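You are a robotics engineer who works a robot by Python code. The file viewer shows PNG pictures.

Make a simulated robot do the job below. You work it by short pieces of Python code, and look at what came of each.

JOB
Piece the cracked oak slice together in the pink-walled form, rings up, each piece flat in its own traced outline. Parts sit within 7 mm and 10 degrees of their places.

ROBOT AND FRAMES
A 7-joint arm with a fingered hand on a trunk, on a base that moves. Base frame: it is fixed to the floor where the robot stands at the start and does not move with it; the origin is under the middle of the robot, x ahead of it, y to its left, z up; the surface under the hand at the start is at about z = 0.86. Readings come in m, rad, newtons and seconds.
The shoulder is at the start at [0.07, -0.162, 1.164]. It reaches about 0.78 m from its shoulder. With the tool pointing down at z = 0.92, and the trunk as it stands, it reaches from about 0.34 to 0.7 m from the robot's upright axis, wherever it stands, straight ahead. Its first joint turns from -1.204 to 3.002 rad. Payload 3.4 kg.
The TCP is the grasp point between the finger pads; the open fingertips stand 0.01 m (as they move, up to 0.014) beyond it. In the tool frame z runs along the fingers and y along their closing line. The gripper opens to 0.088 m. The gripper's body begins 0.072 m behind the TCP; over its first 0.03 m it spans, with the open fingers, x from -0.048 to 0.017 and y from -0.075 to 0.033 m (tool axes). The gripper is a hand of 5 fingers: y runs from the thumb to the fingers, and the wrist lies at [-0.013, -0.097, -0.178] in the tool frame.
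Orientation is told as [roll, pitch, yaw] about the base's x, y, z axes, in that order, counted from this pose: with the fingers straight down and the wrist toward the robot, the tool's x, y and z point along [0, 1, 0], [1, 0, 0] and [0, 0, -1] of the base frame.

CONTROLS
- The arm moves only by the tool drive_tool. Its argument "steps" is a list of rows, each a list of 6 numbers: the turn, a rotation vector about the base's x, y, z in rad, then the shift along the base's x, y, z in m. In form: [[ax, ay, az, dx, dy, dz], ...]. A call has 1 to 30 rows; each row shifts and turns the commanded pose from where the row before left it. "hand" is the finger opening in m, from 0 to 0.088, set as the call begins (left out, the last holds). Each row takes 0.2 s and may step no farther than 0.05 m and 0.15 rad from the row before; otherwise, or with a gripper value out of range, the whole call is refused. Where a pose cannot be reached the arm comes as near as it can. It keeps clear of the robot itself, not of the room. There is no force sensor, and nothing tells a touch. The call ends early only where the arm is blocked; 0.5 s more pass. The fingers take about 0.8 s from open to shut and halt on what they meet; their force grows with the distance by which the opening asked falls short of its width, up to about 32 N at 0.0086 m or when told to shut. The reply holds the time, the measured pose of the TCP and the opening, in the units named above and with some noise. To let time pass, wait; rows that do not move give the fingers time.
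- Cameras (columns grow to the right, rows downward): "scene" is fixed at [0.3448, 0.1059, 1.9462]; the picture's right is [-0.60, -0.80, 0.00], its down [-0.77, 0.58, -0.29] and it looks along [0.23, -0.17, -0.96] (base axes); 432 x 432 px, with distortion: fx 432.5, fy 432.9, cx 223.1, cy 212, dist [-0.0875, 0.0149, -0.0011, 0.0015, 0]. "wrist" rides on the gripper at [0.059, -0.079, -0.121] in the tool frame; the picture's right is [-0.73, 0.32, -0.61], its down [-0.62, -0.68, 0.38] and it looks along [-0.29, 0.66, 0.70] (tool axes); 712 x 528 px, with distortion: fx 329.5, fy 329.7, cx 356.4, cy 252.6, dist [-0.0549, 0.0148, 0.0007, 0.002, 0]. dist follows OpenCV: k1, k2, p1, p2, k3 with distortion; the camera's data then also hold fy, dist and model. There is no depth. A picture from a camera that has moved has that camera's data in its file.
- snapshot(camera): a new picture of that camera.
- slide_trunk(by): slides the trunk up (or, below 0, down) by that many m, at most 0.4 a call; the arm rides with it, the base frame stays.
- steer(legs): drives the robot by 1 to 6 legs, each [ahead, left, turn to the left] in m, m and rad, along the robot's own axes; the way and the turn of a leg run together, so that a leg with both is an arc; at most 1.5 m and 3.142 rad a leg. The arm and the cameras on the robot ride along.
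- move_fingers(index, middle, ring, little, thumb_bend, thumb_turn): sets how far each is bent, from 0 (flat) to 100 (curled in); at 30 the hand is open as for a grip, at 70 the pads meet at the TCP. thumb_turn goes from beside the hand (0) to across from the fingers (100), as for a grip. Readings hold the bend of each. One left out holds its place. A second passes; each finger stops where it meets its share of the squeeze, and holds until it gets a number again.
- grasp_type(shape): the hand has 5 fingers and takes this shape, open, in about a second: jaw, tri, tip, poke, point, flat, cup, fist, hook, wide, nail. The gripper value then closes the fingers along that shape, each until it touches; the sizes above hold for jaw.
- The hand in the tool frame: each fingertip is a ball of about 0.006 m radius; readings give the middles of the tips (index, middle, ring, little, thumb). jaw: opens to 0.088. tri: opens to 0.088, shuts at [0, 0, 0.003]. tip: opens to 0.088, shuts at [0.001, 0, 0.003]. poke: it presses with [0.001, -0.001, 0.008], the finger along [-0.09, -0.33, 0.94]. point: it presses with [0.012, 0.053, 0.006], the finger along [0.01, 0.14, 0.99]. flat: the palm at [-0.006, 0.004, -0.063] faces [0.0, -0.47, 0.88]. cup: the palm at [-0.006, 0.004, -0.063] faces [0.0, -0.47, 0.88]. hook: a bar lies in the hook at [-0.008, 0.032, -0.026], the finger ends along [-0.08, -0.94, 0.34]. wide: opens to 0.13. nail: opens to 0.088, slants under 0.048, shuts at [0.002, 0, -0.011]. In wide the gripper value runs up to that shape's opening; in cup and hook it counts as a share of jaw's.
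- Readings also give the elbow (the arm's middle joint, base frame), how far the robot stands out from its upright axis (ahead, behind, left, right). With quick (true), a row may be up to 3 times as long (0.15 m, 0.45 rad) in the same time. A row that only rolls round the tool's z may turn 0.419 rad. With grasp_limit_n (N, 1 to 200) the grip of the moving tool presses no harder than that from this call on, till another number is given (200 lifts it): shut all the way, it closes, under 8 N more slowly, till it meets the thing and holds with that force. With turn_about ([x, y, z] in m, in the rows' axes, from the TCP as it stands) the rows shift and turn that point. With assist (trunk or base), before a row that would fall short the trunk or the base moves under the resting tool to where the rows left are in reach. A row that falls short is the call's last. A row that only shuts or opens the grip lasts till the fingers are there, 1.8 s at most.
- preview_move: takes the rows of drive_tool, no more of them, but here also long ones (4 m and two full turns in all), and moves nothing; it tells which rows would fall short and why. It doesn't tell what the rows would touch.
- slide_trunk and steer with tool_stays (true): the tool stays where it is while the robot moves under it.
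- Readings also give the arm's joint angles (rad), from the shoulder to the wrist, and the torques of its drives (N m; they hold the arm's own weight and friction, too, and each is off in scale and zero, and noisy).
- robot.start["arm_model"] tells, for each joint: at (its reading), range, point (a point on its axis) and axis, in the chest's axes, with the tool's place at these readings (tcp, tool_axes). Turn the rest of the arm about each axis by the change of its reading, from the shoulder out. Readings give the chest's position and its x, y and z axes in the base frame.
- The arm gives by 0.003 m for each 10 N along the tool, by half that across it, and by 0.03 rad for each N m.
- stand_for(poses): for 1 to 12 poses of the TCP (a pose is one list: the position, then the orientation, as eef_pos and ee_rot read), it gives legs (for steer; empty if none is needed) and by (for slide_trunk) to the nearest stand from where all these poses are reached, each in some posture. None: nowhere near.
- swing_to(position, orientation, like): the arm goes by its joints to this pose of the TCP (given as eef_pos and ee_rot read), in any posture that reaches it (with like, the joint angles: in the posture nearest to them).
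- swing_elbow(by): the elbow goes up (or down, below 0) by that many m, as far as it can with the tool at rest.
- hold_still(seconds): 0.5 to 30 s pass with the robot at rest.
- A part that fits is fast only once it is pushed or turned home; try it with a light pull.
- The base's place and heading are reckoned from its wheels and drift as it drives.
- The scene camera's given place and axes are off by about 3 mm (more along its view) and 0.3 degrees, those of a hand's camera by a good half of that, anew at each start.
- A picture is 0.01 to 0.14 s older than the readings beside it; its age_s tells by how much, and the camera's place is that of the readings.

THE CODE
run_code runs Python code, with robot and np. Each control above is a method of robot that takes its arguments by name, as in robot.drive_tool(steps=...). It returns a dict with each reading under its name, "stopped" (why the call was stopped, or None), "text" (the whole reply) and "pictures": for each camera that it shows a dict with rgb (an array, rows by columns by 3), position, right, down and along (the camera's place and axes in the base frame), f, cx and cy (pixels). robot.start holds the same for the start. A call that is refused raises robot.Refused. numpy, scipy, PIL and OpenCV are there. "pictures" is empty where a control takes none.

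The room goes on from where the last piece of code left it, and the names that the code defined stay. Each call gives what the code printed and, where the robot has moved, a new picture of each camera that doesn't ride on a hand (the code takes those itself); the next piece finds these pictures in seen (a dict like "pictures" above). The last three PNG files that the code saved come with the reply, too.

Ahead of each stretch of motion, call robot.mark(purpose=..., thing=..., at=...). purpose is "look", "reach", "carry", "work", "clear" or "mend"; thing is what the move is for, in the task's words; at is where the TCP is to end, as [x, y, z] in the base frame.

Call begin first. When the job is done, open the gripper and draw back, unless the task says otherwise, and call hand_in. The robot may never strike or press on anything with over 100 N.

Request:
begin()

```text
The code runs in /workdir/runs/start0.
time: 0.0
eef_pos: [0.5198, -0.1716, 1.1171]
ee_rot: [0.003, 0.003, 0.0]
finger_gap: 0.0876
shape: jaw
bend: [30.0, 30.0, 30.0, 30.0, 30.0, 97.0]
fingertips: [[0.0054, 0.0491, 0.0013], [-0.0087, 0.0495, 0.0026], [-0.0234, 0.05, 0.0004], [-0.036, 0.048, -0.0161], [0.0004, -0.0502, 0.0008]]
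joint angles: [1.941, 0.904, -1.587, 1.911, -1.812, 1.412, -2.114]
joint torques: [10.08, -2.18, 5.53, -1.86, -0.42, -0.19, 0.09]
elbow: [0.2698, -0.386, 1.2389]
trunk travel left (down, up): [-0.65, 0.29]
robot x, y, heading: [-0.0007, -0.0011, -0.001]
stands out: [0.585, 0.261, 0.261, 0.452]
chest position: [0.0018, -0.0013, 1.1637]
chest axes: [[1.0, 0.0, -0.0008], [0.0, 1.0, 0.0018], [0.0008, -0.0018, 1.0]]
at 0 s; pictures: scene
```

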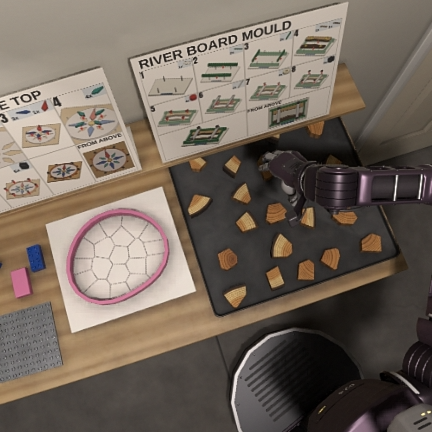

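```python
import numpy as np, cv2, json
from PIL import Image
print(robot.start.keys())
for k,v in robot.start.items():
    if k not in('pictures','text'): print(k, v)
for k,v in robot.start['pictures'].items():
    print(k,{a:b for a,b in v.items() if a!='rgb'})
s=robot.snapshot(camera='scene')
print(s.keys())
im=s['pictures']['scene']['rgb']
Image.fromarray(im).resize((1296,1296),Image.BICUBIC).save('scene3.png')
w=robot.snapshot(camera='wrist')
print({a:b for a,b in w['pictures']['wrist'].items() if a!='rgb'})
Image.fromarray(w['pictures']['wrist']['rgb']).resize((1424,1056),Image.BICUBIC).save('wrist.png')
```

```text
dict_keys(['stopped', 'text', 'time', 'eef_pos', 'ee_rot', 'finger_gap', 'shape', 'bend', 'fingertips', 'joint angles', 'joint torques', 'elbow', 'trunk travel left (down, up)', 'robot x, y, heading', 'stands out', 'chest position', 'chest axes', 'pictures', 'arm_model'])
stopped None
time 0.0
eef_pos [0.5198, -0.1716, 1.1171]
ee_rot [0.003, 0.003, 0.0]
finger_gap 0.0876
shape jaw
bend [30.0, 30.0, 30.0, 30.0, 30.0, 97.0]
fingertips [[0.0054, 0.0491, 0.0013], [-0.0087, 0.0495, 0.0026], [-0.0234, 0.05, 0.0004], [-0.036, 0.048, -0.0161], [0.0004, -0.0502, 0.0008]]
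joint angles [1.941, 0.904, -1.587, 1.911, -1.812, 1.412, -2.114]
joint torques [10.08, -2.18, 5.53, -1.86, -0.42, -0.19, 0.09]
elbow [0.2698, -0.386, 1.2389]
trunk travel left (down, up) [-0.65, 0.29]
robot x, y, heading [-0.0007, -0.0011, -0.001]
stands out [0.585, 0.261, 0.261, 0.452]
chest position [0.0018, -0.0013, 1.1637]
chest axes [[1.0, 0.0, -0.0008], [0.0, 1.0, 0.0018], [0.0008, -0.0018, 1.0]]
arm_model {'at': [1.94028, 0.90338, -1.58598, 1.91044, -1.81183, 1.41127, -2.11429], 'range': [[-1.15192, 2.96706], [-0.40143, 2.56563], [-2.56563, 2.56563], [0.03491, 2.51327], [-2.86234, 2.86234], [-1.41372, 1.41372], [-3.00197, 3.00197]], 'point': [[0.0691, -0.093, 0.0002], [0.0691, -0.1596, 0.0003], [0.1226, -0.2323, 0.0212], [0.2684, -0.3844, 0.0776], [0.333, -0.329, 0.1011], [0.4223, -0.179, 0.1328], [0.4555, -0.1791, 0.0889]], 'axis': [[0.0, -1.0, 0.0018], [0.3618, -0.0017, -0.9323], [0.577, -0.7851, 0.2253], [-0.3506, 0.0111, 0.9365], [0.5033, 0.8455, 0.1784], [-0.6832, 0.5158, -0.5168], [0.6023, -0.0021, -0.7983]], 'slides': [False, False, False, False, False, False, False], 'tcp': [0.5193, -0.1668, -0.045], 'tool_axes': [[0.0001, 1.0, -0.0026], [1.0, -0.0001, 0.0006], [0.0006, -0.0026, -1.0]]}
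scene {'position': array([0.3448, 0.1059, 1.9462]), 'right': array([-0.6011, -0.7992,  0.    ]), 'down': array([-0.7658,  0.576 , -0.2861]), 'along': array([ 0.2287, -0.172 , -0.9582]), 'f': 432.5, 'cx': 223.1, 'cy': 212.0, 'fy': 432.9, 'dist': array([-0.0875,  0.0149, -0.0011,  0.0015,  0.    ]), 'model': 'radial', 'age_s': 0.036}
wrist {'position': array([ 0.4416, -0.1108,  1.2388]), 'right': array([ 0.3228, -0.7266,  0.6065]), 'down': array([-0.6818, -0.623 , -0.3835]), 'along': array([ 0.6564, -0.2897, -0.6965]), 'f': 329.5, 'cx': 356.4, 'cy': 252.6, 'fy': 329.7, 'dist': array([-0.0549,  0.0148,  0.0007,  0.002 ,  0.    ]), 'model': 'radial', 'age_s': 0.044}
dict_keys(['stopped', 'text', 'taken', 'pictures'])
{'position': array([ 0.4416, -0.1108,  1.2388]), 'right': array([ 0.3228, -0.7266,  0.6065]), 'down': array([-0.6818, -0.623 , -0.3835]), 'along': array([ 0.6564, -0.2897, -0.6965]), 'f': 329.5, 'cx': 356.4, 'cy': 252.6, 'fy': 329.7, 'dist': array([-0.0549,  0.0148,  0.0007,  0.002 ,  0.    ]), 'model': 'radial', 'age_s': 0.044}
at 0 s; pictures: scene3.png, wrist.png
```

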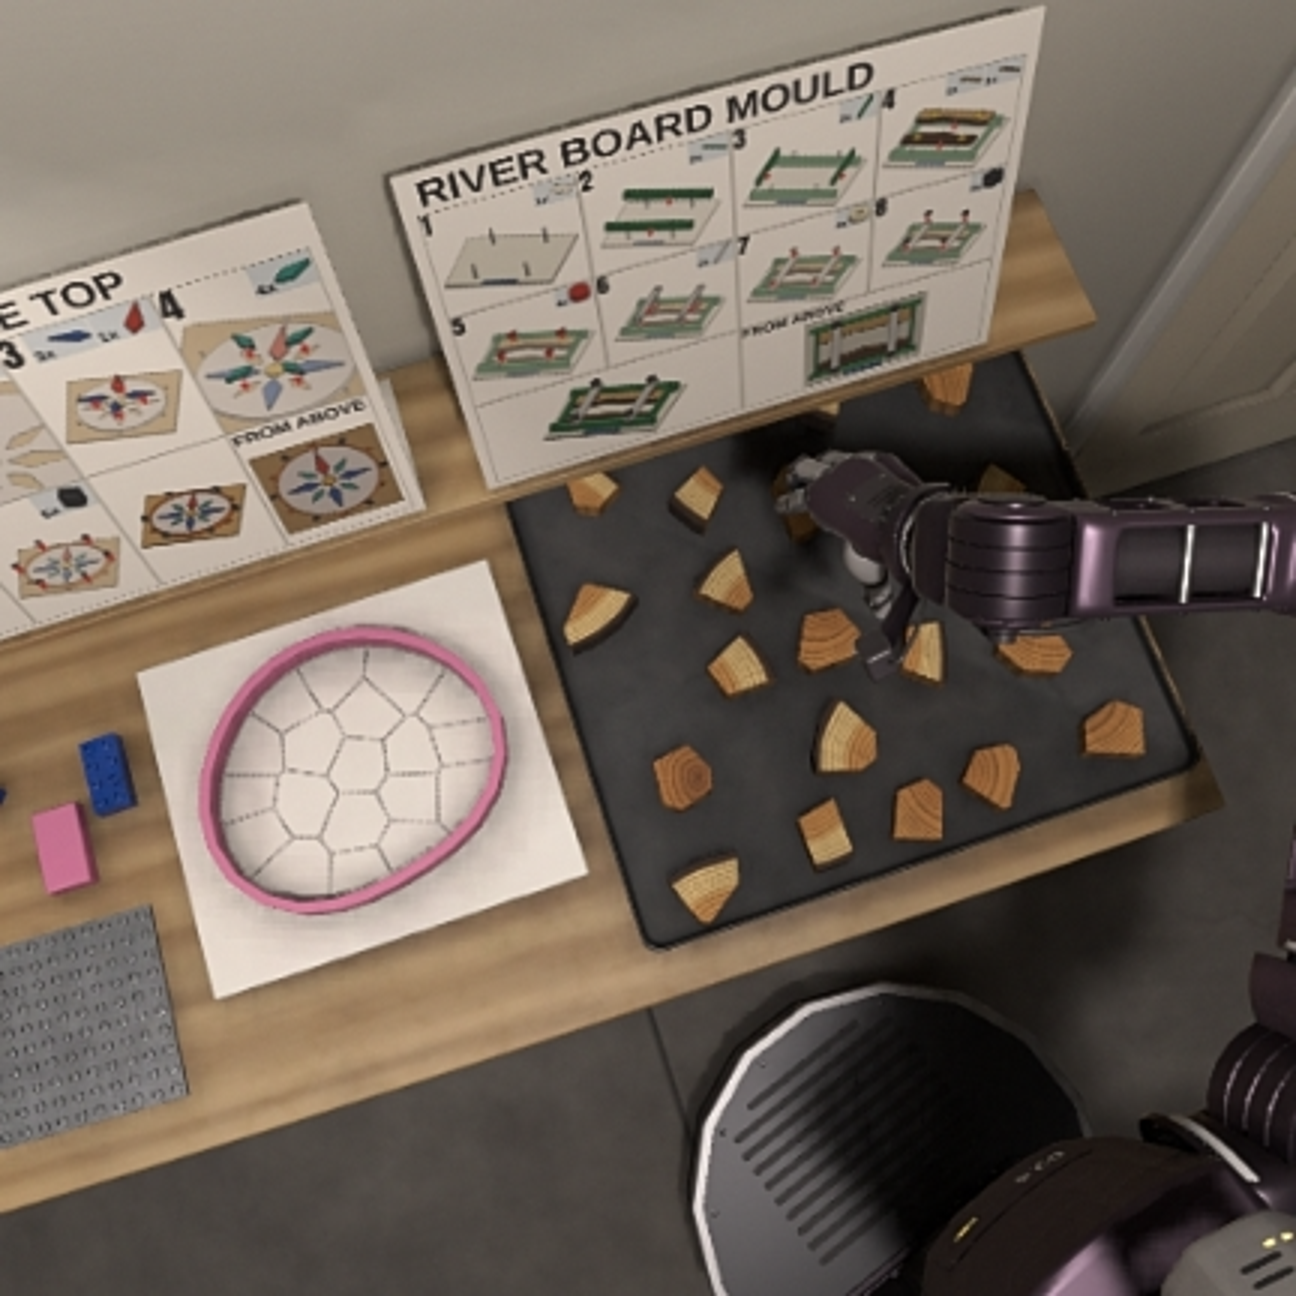

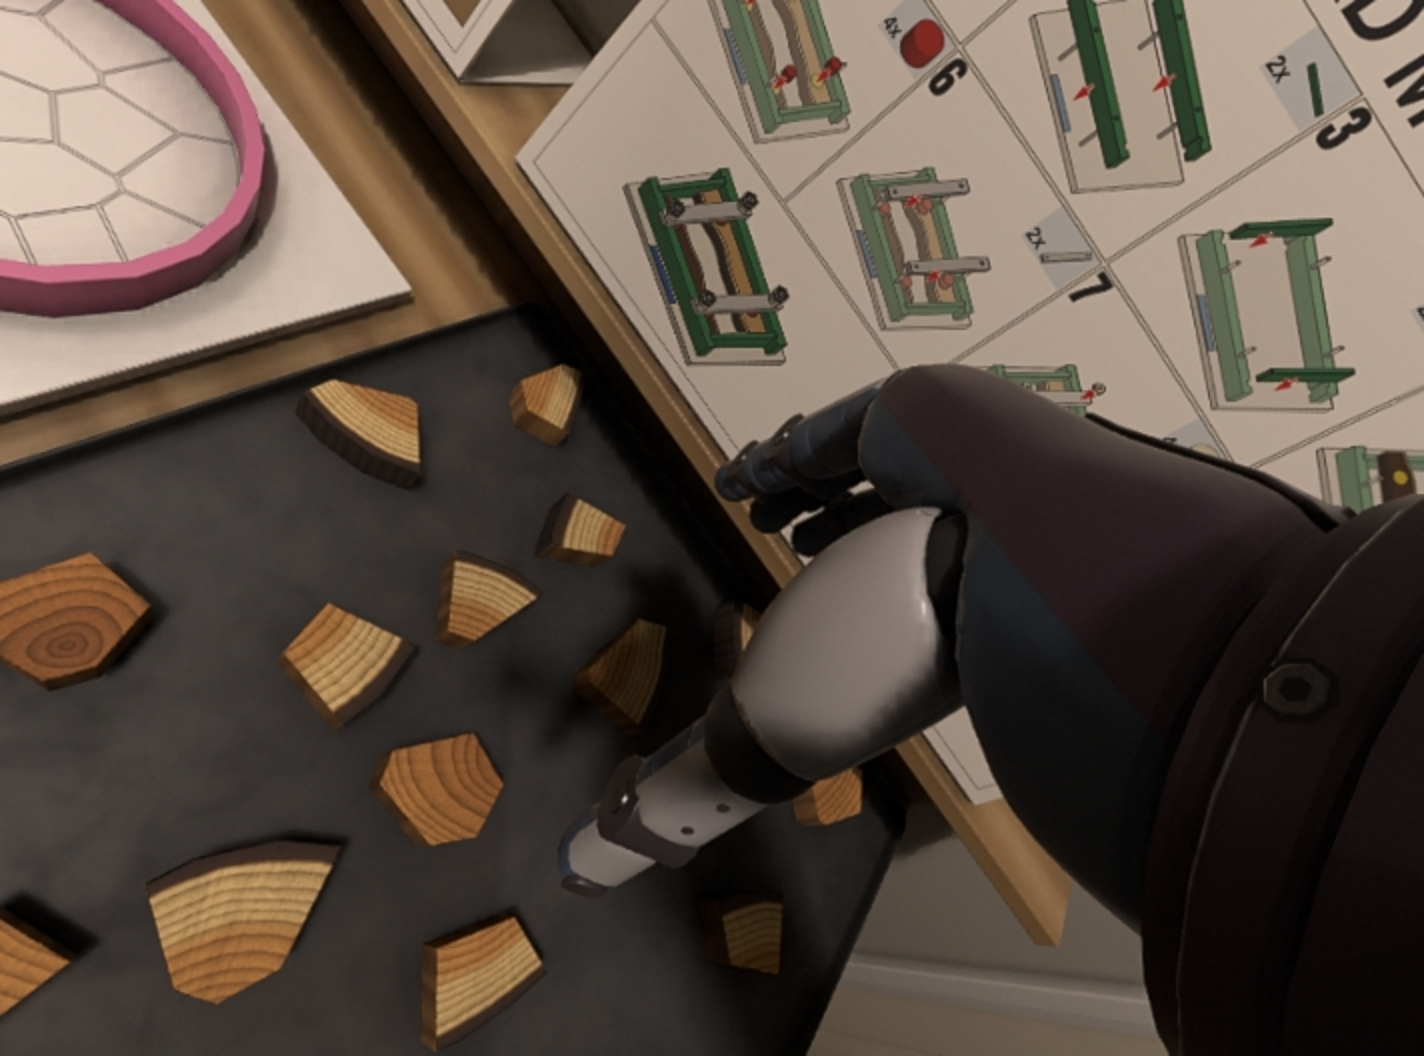

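```python
import os,pickle,time
print(os.getcwd(), os.listdir('.'))
def grab(cam,n=1):
    acc=None;ps=[]
    for i in range(n):
        p=robot.snapshot(camera=cam)['pictures'][cam]
        acc=p['rgb'].astype(np.float32) if acc is None else acc+p['rgb']
        ps.append(p)
    q=dict(ps[-1]); q['rgb']=acc/n
    for k in('position','right','down','along'):
        q[k]=np.mean([p[k] for p in ps],0)
    q['pstd']=np.std([p['position'] for p in ps],0)
    return q
def camR(p):
    R=np.array([p['right'],p['down'],p['along']],float)
    u,s,vt=np.linalg.svd(R); return u@vt
def proj(p,P):
    P=np.asarray(P,float); sh=P.shape[:-1]
    X=(P.reshape(-1,3)-p['position'])@camR(p).T
    x=X[:,0]/X[:,2]; y=X[:,1]/X[:,2]
    k1,k2,p1,p2,k3=p['dist']; r2=x*x+y*y
    d=1+k1*r2+k2*r2*r2+k3*r2**3
    xd=x*d+2*p1*x*y+p2*(r2+2*x*x); yd=y*d+p1*(r2+2*y*y)+2*p2*x*y
    uv=np.stack([p['f']*xd+p['cx'],p['fy']*yd+p['cy']],-1)
    uv[X[:,2]<=0.01]=-1e4
    return uv.reshape(sh+(2,))
def ray(p,uv):
    uv=np.asarray(uv,float).reshape(-1,1,2)
    K=np.array([[p['f'],0,p['cx']],[0,p['fy'],p['cy']],[0,0,1]])
    n=cv2.undistortPointsIter(uv,K,np.array(p['dist']),None,None,(3,50,1e-9)).reshape(-1,2)
    d=np.c_[n,np.ones(len(n))]@camR(p)
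    return d/np.linalg.norm(d,axis=1)[:,None]
def back(p,uv,z):
    d=ray(p,uv); t=(z-p['position'][2])/d[:,2]
    return p['position']+d*t[:,None]
def ortho(p,x0,x1,y0,y1,z,res):
    # picture: up=+x, left=+y
    xs=np.arange(x1,x0,-res); ys=np.arange(y1,y0,-res)
    Y,X=np.meshgrid(ys,xs)
    uv=proj(p,np.stack([X,Y,np.full_like(X,z)],-1)).astype(np.float32)
    return cv2.remap(p['rgb'].astype(np.float32),uv[...,0],uv[...,1],cv2.INTER_CUBIC)
def save(im,name,g=1.0,gain=1.0):
    im=np.clip(np.asarray(im,float)*gain,0,255)
    Image.fromarray((255*(im/255)**g).astype(np.uint8)).save(name)
def grid(im,x0,x1,y0,y1,res,st=0.05):
    im=np.ascontiguousarray(np.clip(im,0,255).astype(np.uint8))
    for x in np.arange(np.ceil(x0/st)*st,x1,st):
        r=int(round((x1-x)/res)); cv2.line(im,(0,r),(12,r),(0,255,255),1); cv2.putText(im,'%.2f'%x,(14,r+4),0,0.4,(0,255,255),1)
    for y in np.arange(np.ceil(y0/st)*st,y1,st):
        c=int(round((y1-y)/res)); cv2.line(im,(c,0),(c,12),(0,255,255),1); cv2.putText(im,'%.2f'%y,(c-14,24),0,0.4,(0,255,255),1)
    return im
t=time.time()
S0=grab('scene',16); W0=grab('wrist',8)
print(time.time()-t, W0['pstd'])
o=ortho(S0,0.1,0.95,-0.6,0.65,0.86,0.001)
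save(grid(o,0.1,0.95,-0.6,0.65,0.001),'o.png')
o=ortho(W0,0.1,0.95,-0.6,0.65,0.86,0.001)
save(grid(o,0.1,0.95,-0.6,0.65,0.001),'ow.png',g=0.7)
```

```text
/workdir/runs/start0 ['now.json', 'wrist.png', '.link', '.new', '.mark', 'scene3.png', '.shown', 'printed.txt', 'pics']
7.847080707550049 [1.11022302e-16 0.00000000e+00 2.22044605e-16]
at 0 s; pictures: o.png, ow.png
```

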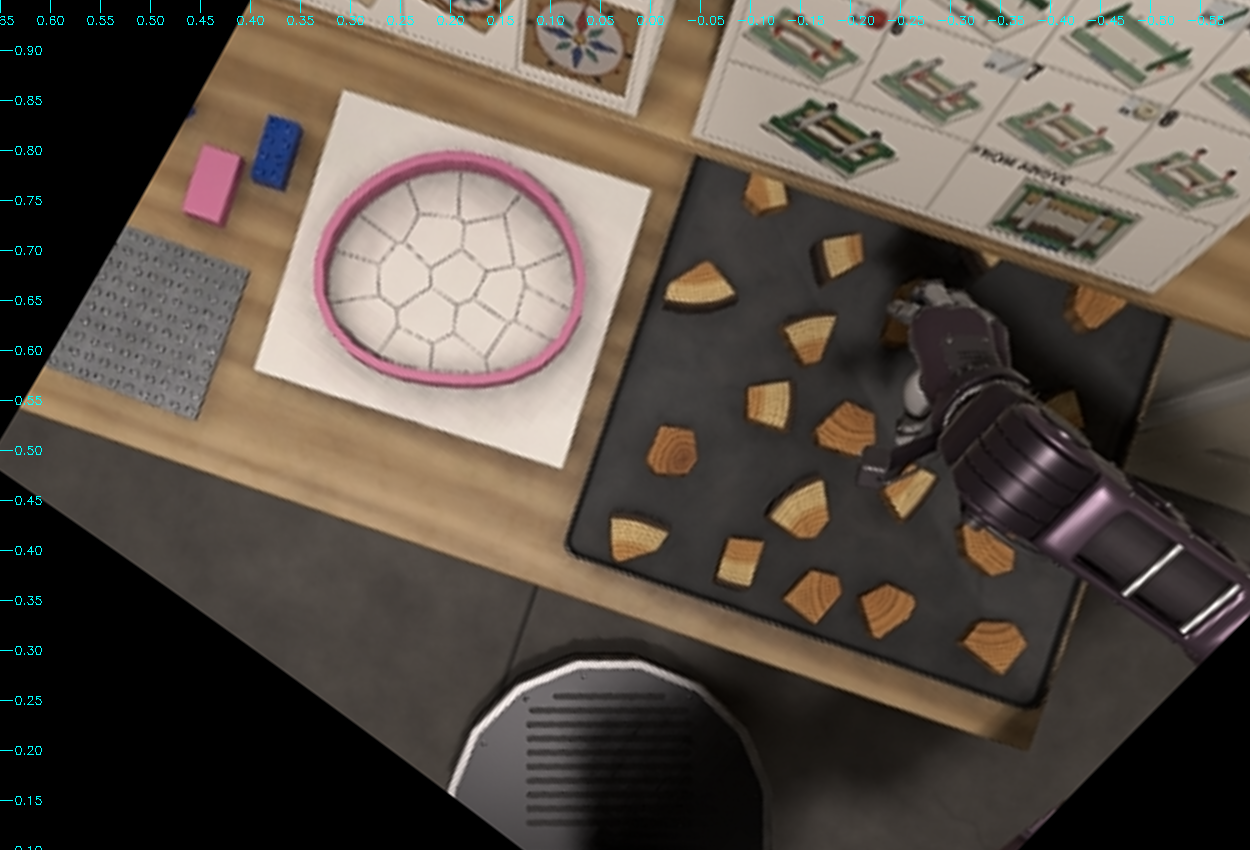

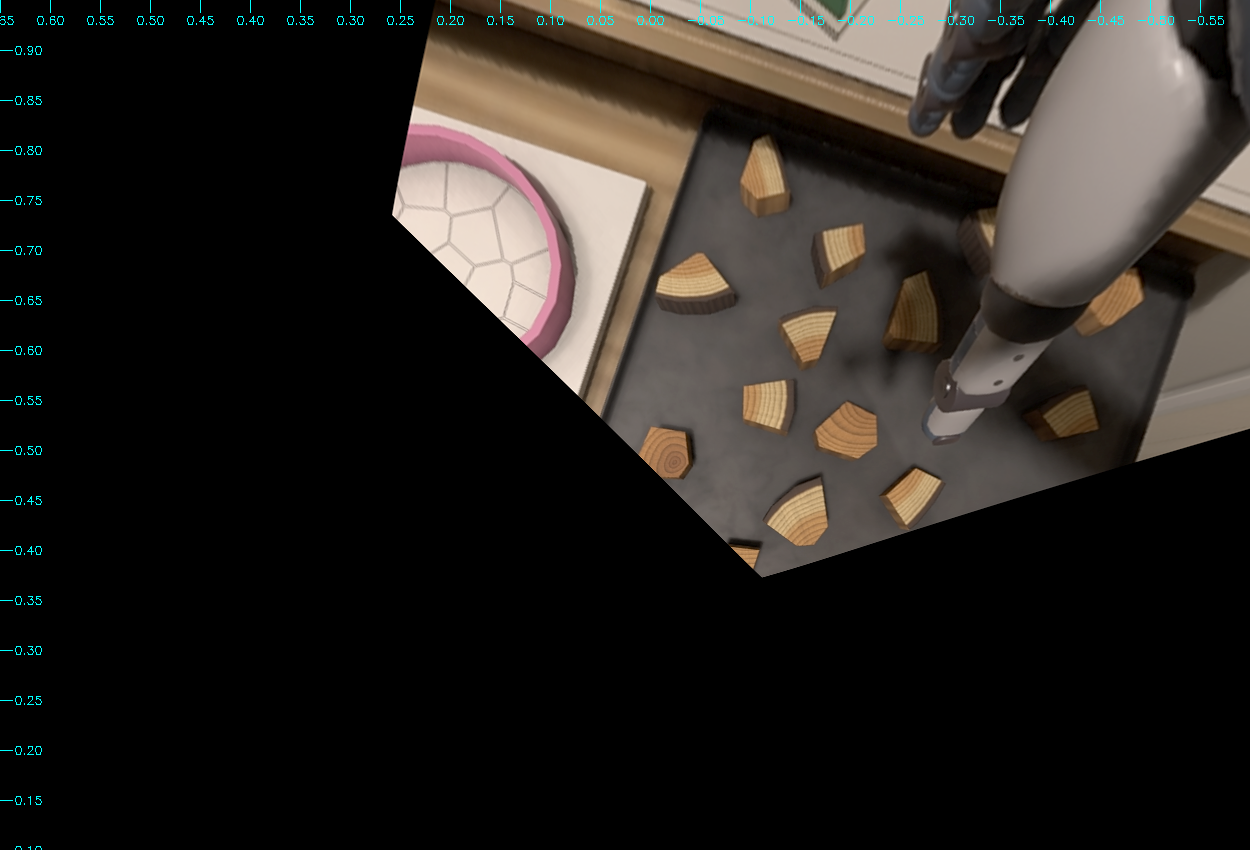

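```python
o=ortho(S0,0.53,0.83,0.03,0.37,0.862,0.0003)
save(grid(o,0.53,0.83,0.03,0.37,0.0003,0.02),'o.png')
o=ortho(S0,0.25,0.85,-0.55,0.1,0.88,0.0005)
save(grid(o,0.25,0.85,-0.55,0.1,0.0005),'o2.png',g=0.7)
o=ortho(W0,0.25,0.85,-0.55,0.1,0.88,0.0005)
save(grid(o,0.25,0.85,-0.55,0.1,0.0005),'ow.png',g=0.7)
```

```text
at 0 s; pictures: o.png, o2.png, ow.png
```

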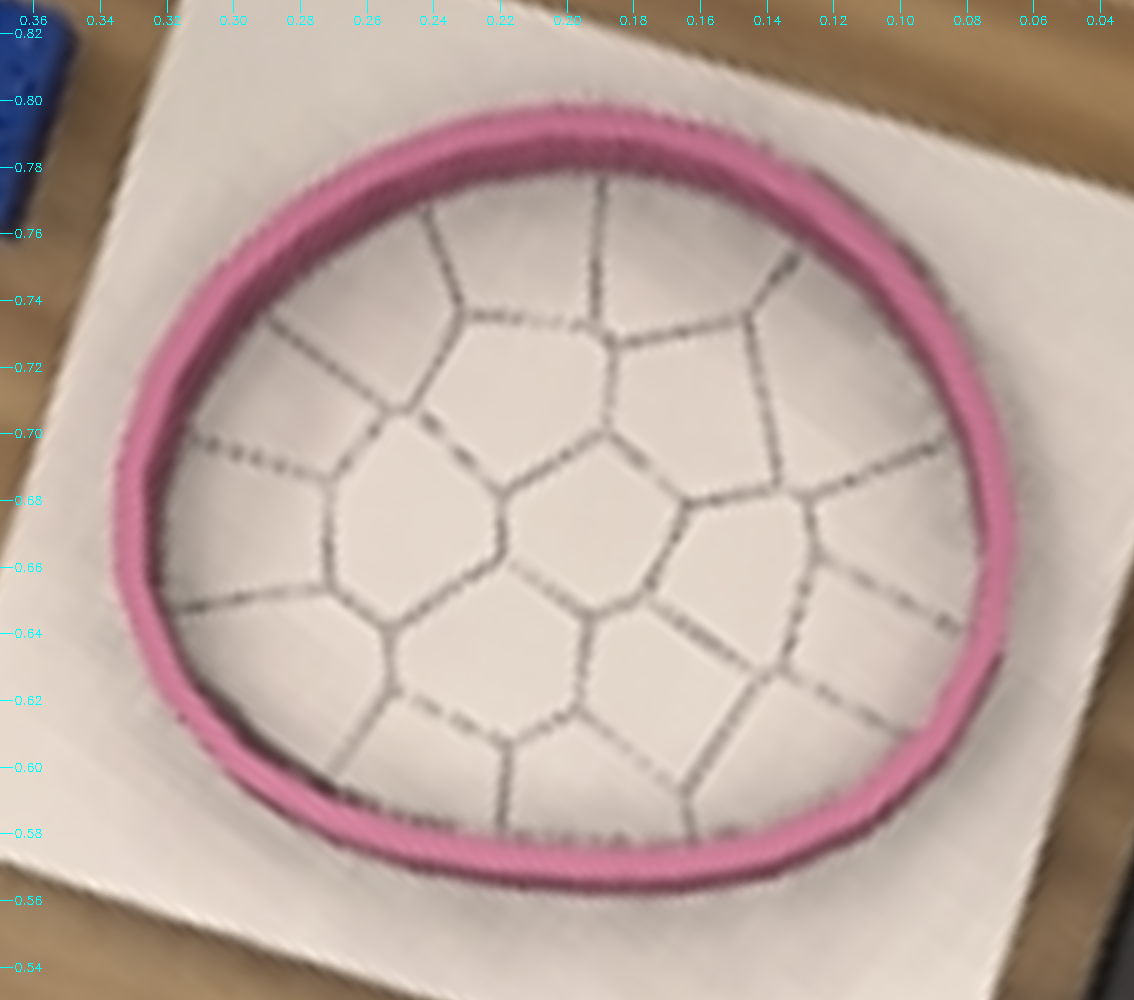

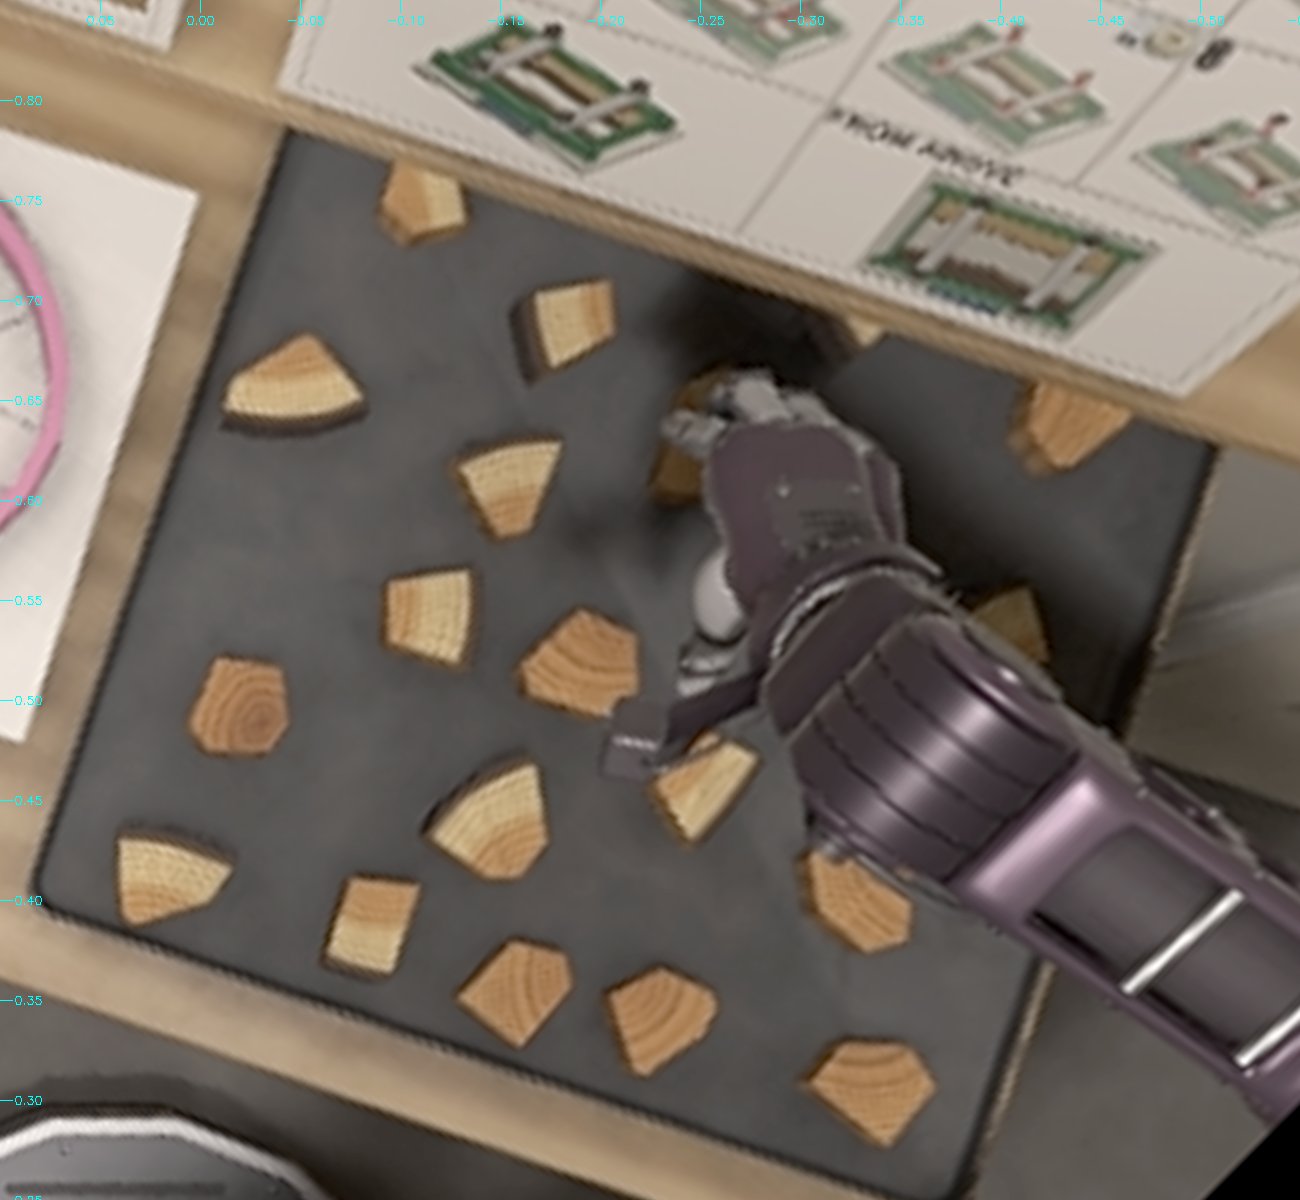

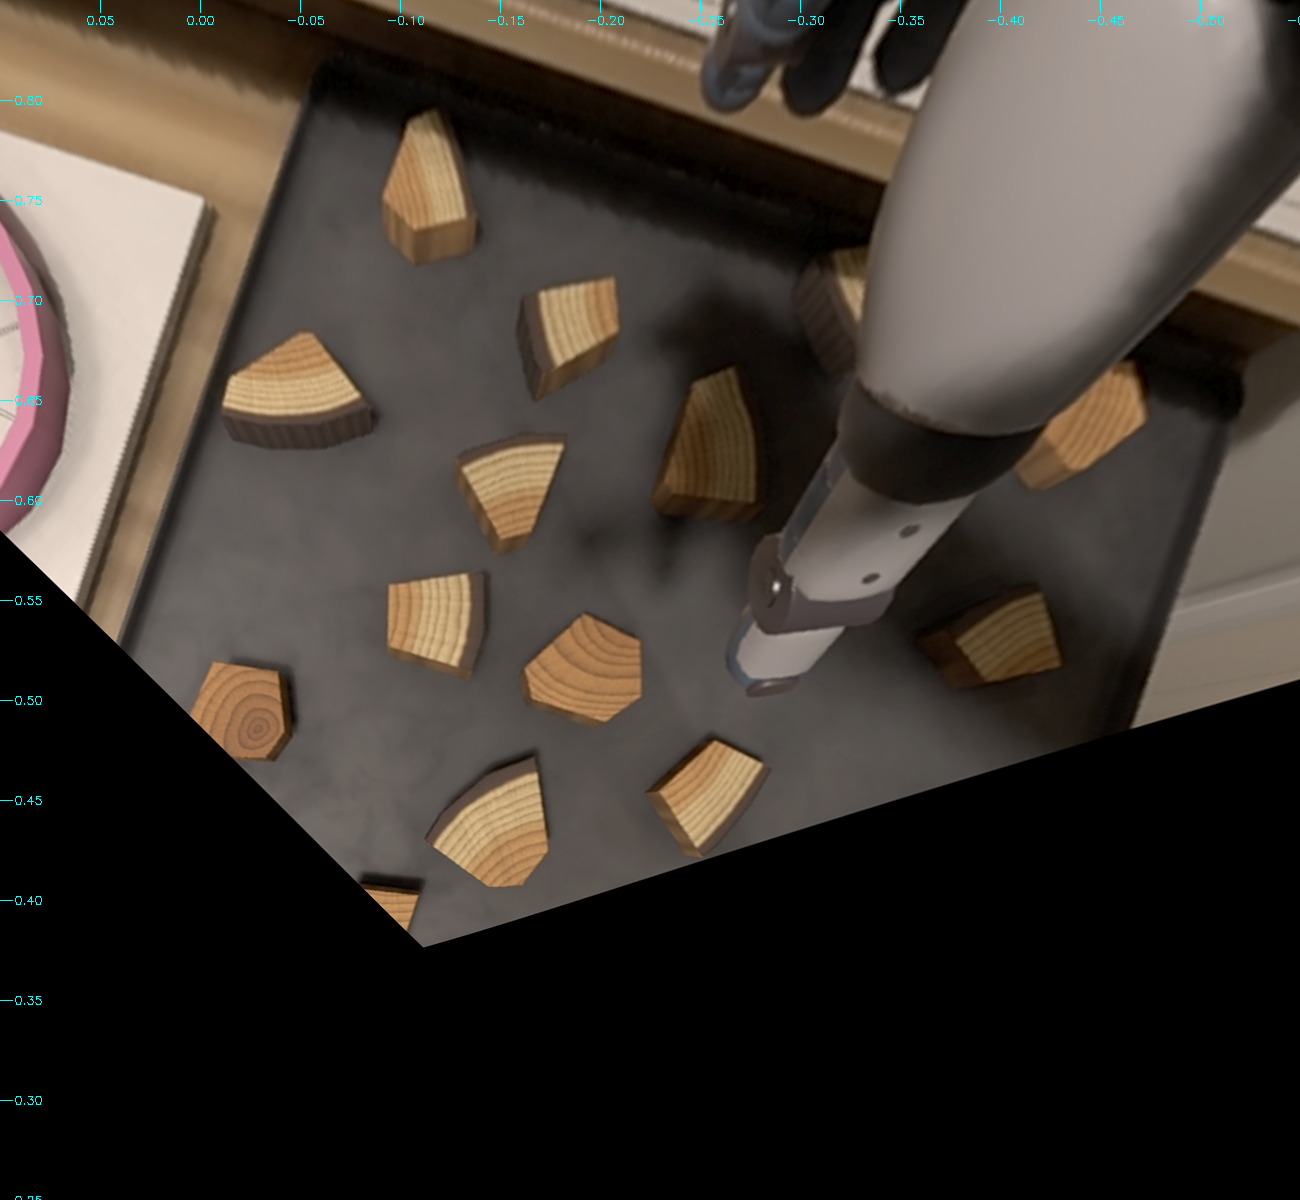

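```python
def crop(p,u0,v0,u1,v1,s,name,g=1.0,gain=1.0,st=10):
    im=p['rgb'].astype(np.float32)
    us=u0+np.arange(int((u1-u0)*s))/s; vs=v0+np.arange(int((v1-v0)*s))/s
    U,V=np.meshgrid(us,vs)
    o=cv2.remap(im,U.astype(np.float32),V.astype(np.float32),cv2.INTER_CUBIC)
    o=np.clip(o*gain,0,255); o=np.ascontiguousarray((255*(o/255)**g).astype(np.uint8))
    for u in range(int(np.ceil(u0/st))*st,int(u1),st):
        c=int((u-u0)*s); cv2.line(o,(c,0),(c,8),(0,255,255),1); cv2.putText(o,str(u),(c-10,20),0,0.35,(0,255,255),1)
    for v in range(int(np.ceil(v0/st))*st,int(v1),st):
        c=int((v-v0)*s); cv2.line(o,(0,c),(8,c),(0,255,255),1); cv2.putText(o,str(v),(10,c+4),0,0.35,(0,255,255),1)
    if name: Image.fromarray(o).save(name)
    return o
crop(S0,100,0,400,220,4,'a.png',g=0.8,st=20)
crop(W0,150,0,400,250,5,'b.png',g=0.7,st=20)
crop(W0,380,300,600,528,5,'c.png',g=0.6,st=20)
```

```text
at 0 s; pictures: a.png, b.png, c.png
```

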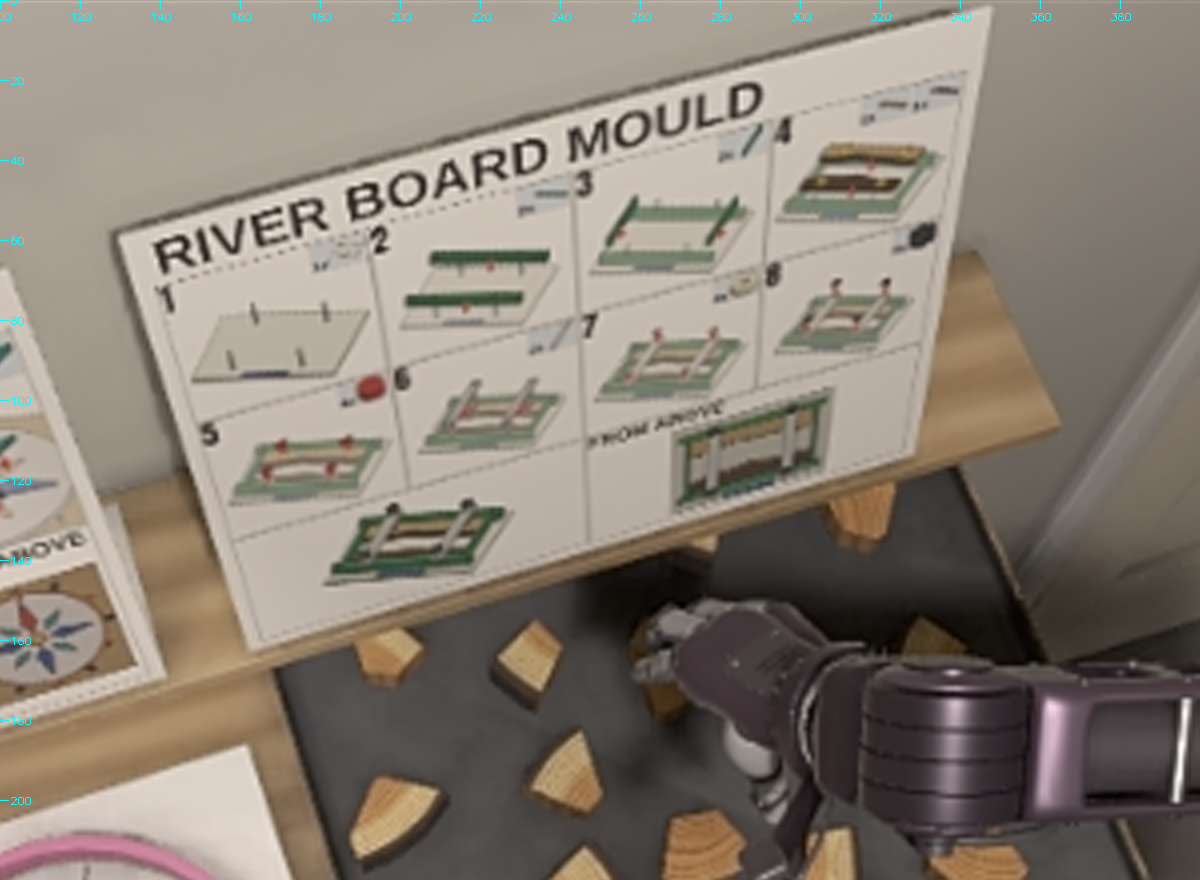

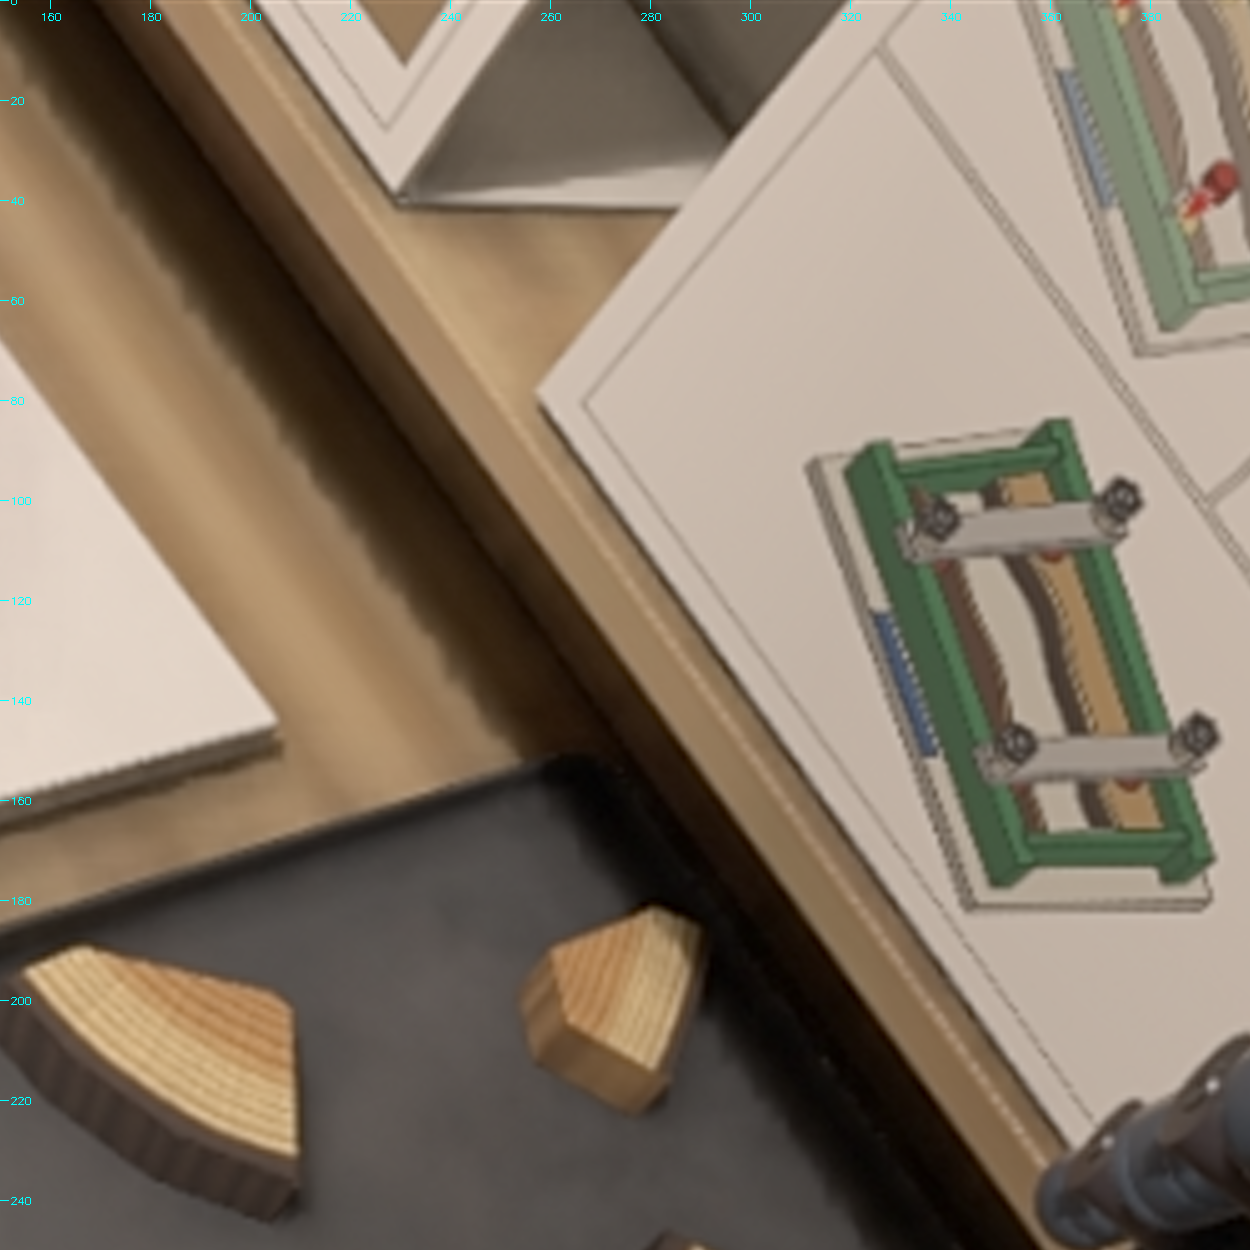

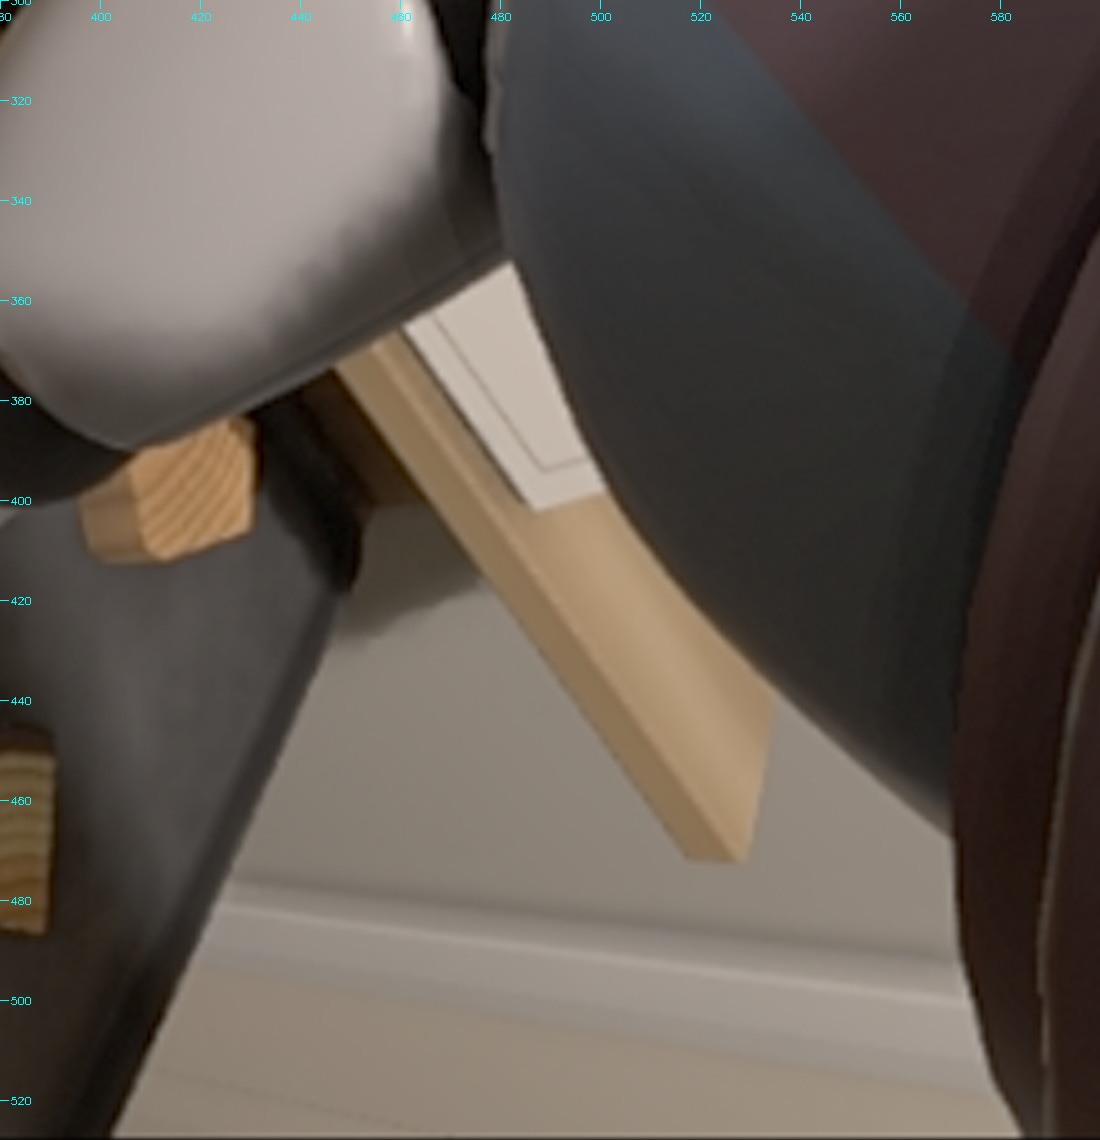

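```python
def tri(obs):
    A=np.zeros((3,3));b=np.zeros(3);L=[]
    for p,uv in obs:
        d=ray(p,uv)[0];M=np.eye(3)-np.outer(d,d);A+=M;b+=M@p['position'];L.append((M,p['position']))
    X=np.linalg.solve(A,b)
    return X,max(np.linalg.norm(M@(X-c)) for M,c in L)
np.set_printoptions(precision=4,suppress=True,linewidth=200)
pts={'posterL':((162.7,162.3),(257.3,78)),'posterR':((328.5,113.8),(487.5,402.3)),'poster2':((141.3,169.5),(229,40)),
'shelf top corner':((365,106),(529.5,472)),'board':((161.8,186),(206,144.3)),
'cross1':((158.3,135),(326,10.2)),
'p3':((210.3,198.5),(208,201))}
for k,(a,b) in pts.items(): print(k,*tri([(S0,a),(W0,b)]))
print('shelf bottom', ray(W0,(517.5,471.5)))
X,_=tri([(S0,(365,106)),(W0,(529.5,472))])
for dz in (0.012,0.016,0.018,0.02,0.025): print(dz,proj(W0,X-[0,0,dz]))
# table direction
for a in [(46.3,224.8),(161.8,186),(195.7,291),(72,332.7)]: print(back(S0,a,0.862))
```

```text
posterL [ 0.7483 -0.0211  1.0151] 0.00013738304724759276
posterR [ 0.609  -0.4147  1.0185] 0.0022201338758358335
poster2 [0.7659 0.0277 1.0119] 0.001178361925391908
shelf top corner [ 0.5725 -0.5038  1.0147] 0.0020828321776905348
board [ 0.7551 -0.0004  0.8752] 0.0005083309360097191
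cross1 [ 0.7677 -0.0381  1.1057] 0.0008353471224902033
p3 [ 0.6254 -0.0672  0.965 ] 0.0016186476929919917
shelf bottom [[ 0.2691 -0.8238 -0.4989]]
0.012 [519.1003 469.1275]
0.016 [515.8039 468.9001]
0.018 [514.1733 468.7874]
0.02 [512.5543 468.6752]
0.025 [508.5568 468.3975]
[[0.8555 0.3051 0.862 ]]
[[ 0.7598 -0.0013  0.862 ]]
[[0.4806 0.0892 0.862 ]]
[[0.5796 0.3946 0.862 ]]
at 0 s; pictures: none, as the robot has not moved
```

```python
lib=r'''
import numpy as np, cv2
from scipy.spatial.transform import Rotation as Rot
AM=robot.start['arm_model']
Q0=np.array(AM['at']);QR=np.array(AM['range']);JP=np.array(AM['point']);JA=np.array(AM['axis']);JA/=np.linalg.norm(JA,axis=1)[:,None]
TCP0=np.array(AM['tcp']);TA0=np.array(AM['tool_axes']).T
u_,s_,v_=np.linalg.svd(TA0);TA0=u_@v_
R0=np.array([[0,1,0],[1,0,0],[0,0,-1]],float).T
def rpy2R(r): return Rot.from_euler('xyz',r).as_matrix()@R0
def R2rpy(R): return Rot.from_matrix(R@R0.T).as_euler('xyz')
def Rz(a): c,s=np.cos(a),np.sin(a); return np.array([[c,-s,0],[s,c,0],[0,0,1]])
def R2(a): c,s=np.cos(a),np.sin(a); return np.array([[c,-s],[s,c]])
def axR(a,t):
    # batch rotation about fixed axis a
    K=np.array([[0,-a[2],a[1]],[a[2],0,-a[0]],[-a[1],a[0],0]])
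    return np.eye(3)+np.sin(t)[:,None,None]*K+(1-np.cos(t))[:,None,None]*(K@K)
def fk(q):
    q=np.atleast_2d(q);N=len(q)
    R=np.tile(np.eye(3),(N,1,1));t=np.zeros((N,3));P=[];A=[]
    for i in range(7):
        P.append(R@JP[i]+t);A.append(R@JA[i])
        Ri=axR(JA[i],q[:,i]-Q0[i]);ti=JP[i]-Ri@JP[i]
        t=np.einsum('nij,nj->ni',R,ti)+t;R=R@Ri
    return R@TCP0+t,R@TA0,np.stack(P,1),np.stack(A,1)
def ik(p,R,q,it=40,mar=0.03):
    q=np.array(q,float).copy();lo=QR[:,0]+mar;hi=QR[:,1]-mar
    for k in range(it):
        x,Rx,P,A=fk(q)
        e=np.concatenate([p-x,0.25*Rot.from_matrix(R@Rx.transpose(0,2,1)).as_rotvec()],1)
        J=np.concatenate([np.cross(A,x[:,None]-P),0.25*A],2).transpose(0,2,1)
        m=np.ones_like(q)
        for r in range(2):
            Jm=J*m[:,None,:]
            dq=np.einsum('nji,nj->ni',Jm,np.linalg.solve(Jm@Jm.transpose(0,2,1)+2e-4*np.eye(6),e[...,None])[...,0])
            m=m*~(((q<=lo+1e-6)&(dq<0))|((q>=hi-1e-6)&(dq>0)))
        dq/=np.maximum(1,np.abs(dq).max(1)/0.35)[:,None]
        q=np.clip(q+dq,lo,hi)
    x,Rx,P,A=fk(q)
    e=np.concatenate([p-x,0.25*Rot.from_matrix(R@Rx.transpose(0,2,1)).as_rotvec()],1)
    return q,np.linalg.norm(e,axis=1),P
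'''
exec(lib)
print(fk(Q0)[0], os.cpu_count())
# yaw ranges by continuation from yaw 20 deg
def yawrange(pts,tilt=np.eye(3)):
    N=len(pts);out=[]
    q0,e0,_=ik(pts,np.tile(Rz(0.5)@R0,(N,1,1)),np.tile(Q0,(N,1)),80)
    res=np.zeros((N,2))
    for j,sg in enumerate((-1,1)):
        q=q0.copy();ok=e0<1e-3;lim=np.full(N,np.nan)
        for a in np.arange(0,220,10):
            y=0.5+sg*np.radians(a)
            q,e,P=ik(pts,np.tile(Rz(y)@R0,(N,1,1)),q,15)
            ok&=e<1e-3;lim[ok]=np.degrees(y)
        res[:,j]=lim
    return res
for dz in (0,0.1,0.2,0.28):
    xs=np.arange(0.7,0.25,-0.05);ys=np.arange(0.3,-0.55,-0.1)
    pts=np.array([[x,y,0.88-1.164-dz] for x in xs for y in ys])
    r=yawrange(pts).reshape(len(xs),len(ys),2)
    print('trunk',dz,'  y=',ys)
    for i,x in enumerate(xs): print('%.2f'%x,' '.join('   --    ' if np.isnan(a) else '%4d:%4d'%(a,b) for a,b in r[i]))
```

```text
[[ 0.5193 -0.1668 -0.045 ]] 2
trunk 0   y= [ 0.3  0.2  0.1 -0.  -0.1 -0.2 -0.3 -0.4 -0.5]
0.70    --        --        --        --        --        --        --        --        --    
0.65    --        --      -21:  28  -51:  28  -71:  28    --        --        --        --    
0.60    --        8:  38  -41:  48  -71:  38  -81:  28    --        --        --        --    
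0.55    --      -11:  48  -51:  58  -71:  48  -91:  38  -91:  28    --        --        --    
0.50    --      -11:  58  -51:  58  -81:  58 -101:  48 -101:  38    --        --        --    
0.45    --      -11:  68  -51:  68 -101:  68 -121:  58 -111:  38    --        --      -41:  38
0.40   28:  78   -1:  78  -51:  78 -181:  78 -181:  68  -41:  48    --      -11:  98  -51:  58
0.35    --        8:  88  -31: 118 -181:  88    --       28:  48  -21: 108   -1: 108  -61:  78
0.30    --       18: 128   -1: 138    --        --        --       18: 108   -1:  98  -71:  98
trunk 0.1   y= [ 0.3  0.2  0.1 -0.  -0.1 -0.2 -0.3 -0.4 -0.5]
0.70    --        --        --        --        --        --        --        --        --    
0.65    --        --        --      -31:  28    --        --        --        --        --    
0.60    --        --      -21:  38  -61:  38  -81:  28    --        --        --        --    
0.55    --       -1:  48  -41:  48  -81:  48  -91:  38 -111:  28    --        --        --    
0.50    --      -11:  58  -51:  58  -91:  58 -111:  48 -121:  38    --        --       28:  28
0.45    --      -11:  68  -51:  78 -101:  78 -181:  58 -181:  48 -151:  28    --        --    
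0.40    --       -1:  88  -41:  88 -181:  78   28:  68    8:  48  -11:  28    --        --    
0.35    --        8: 108  -21:  98    --       28:  78    8:  58  -11:  28    8:  48    --    
0.30    --       18: 118    8:  28    --        --        8:  58   28:  28   -1:  68  -31:  38
trunk 0.2   y= [ 0.3  0.2  0.1 -0.  -0.1 -0.2 -0.3 -0.4 -0.5]
0.70    --        --        --        --        --        --        --        --        --    
0.65    --        --        --        --        --        --        --        --        --    
0.60    --        --        --      -31:  28  -51:  28    --        --        --        --    
0.55    --        --      -21:  38  -51:  58  -81:  58  -91:  58  -91:  48    --        --    
0.50    --        8:  48  -41:  58  -81:  68   18:  68    8:  68 -121:  68 -111:  38    --    
0.45    --       -1:  68  -51:  78    --       28:  78    8:  68   -1:  58 -141:  58    --    
0.40    --      -11:  78    --        --       28:  78   18:  68   -1:  58  -21:  68 -141:  28
0.35    --       -1:  88    --        --        --       18:  78   -1:  58  -21:  58   -1:  48
0.30    --        8:  38    --        --        --       18:  78   -1:  68  -21:  58  -41:  68
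trunk 0.28   y= [ 0.3  0.2  0.1 -0.  -0.1 -0.2 -0.3 -0.4 -0.5]
0.70    --        --        --        --        --        --        --        --        --    
0.65    --        --        --        --        --        --        --        --        --    
0.60    --        --        --        --        --        --        --        --        --    
0.55    --        --        --      -11:  28  -41:  38  -51:  28    --        --        --    
0.50    --        --       -1:  38   28:  68   18:  68    8:  58  -11:  38    --        --    
0.45    --        --        --        --       28:  78    8:  78   -1:  58  -21:  28    --    
0.40    --       18:  58    --        --       28:  88   18:  88   -1:  88  -21:  48    --    
0.35    --        8:  28    --        --        --       18:  88   -1:  88  -21:  68    --    
0.30    --        --        --        --        --       28:  88   -1:  88  -21:  98    --
at 0 s; pictures: none, as the robot has not moved
```

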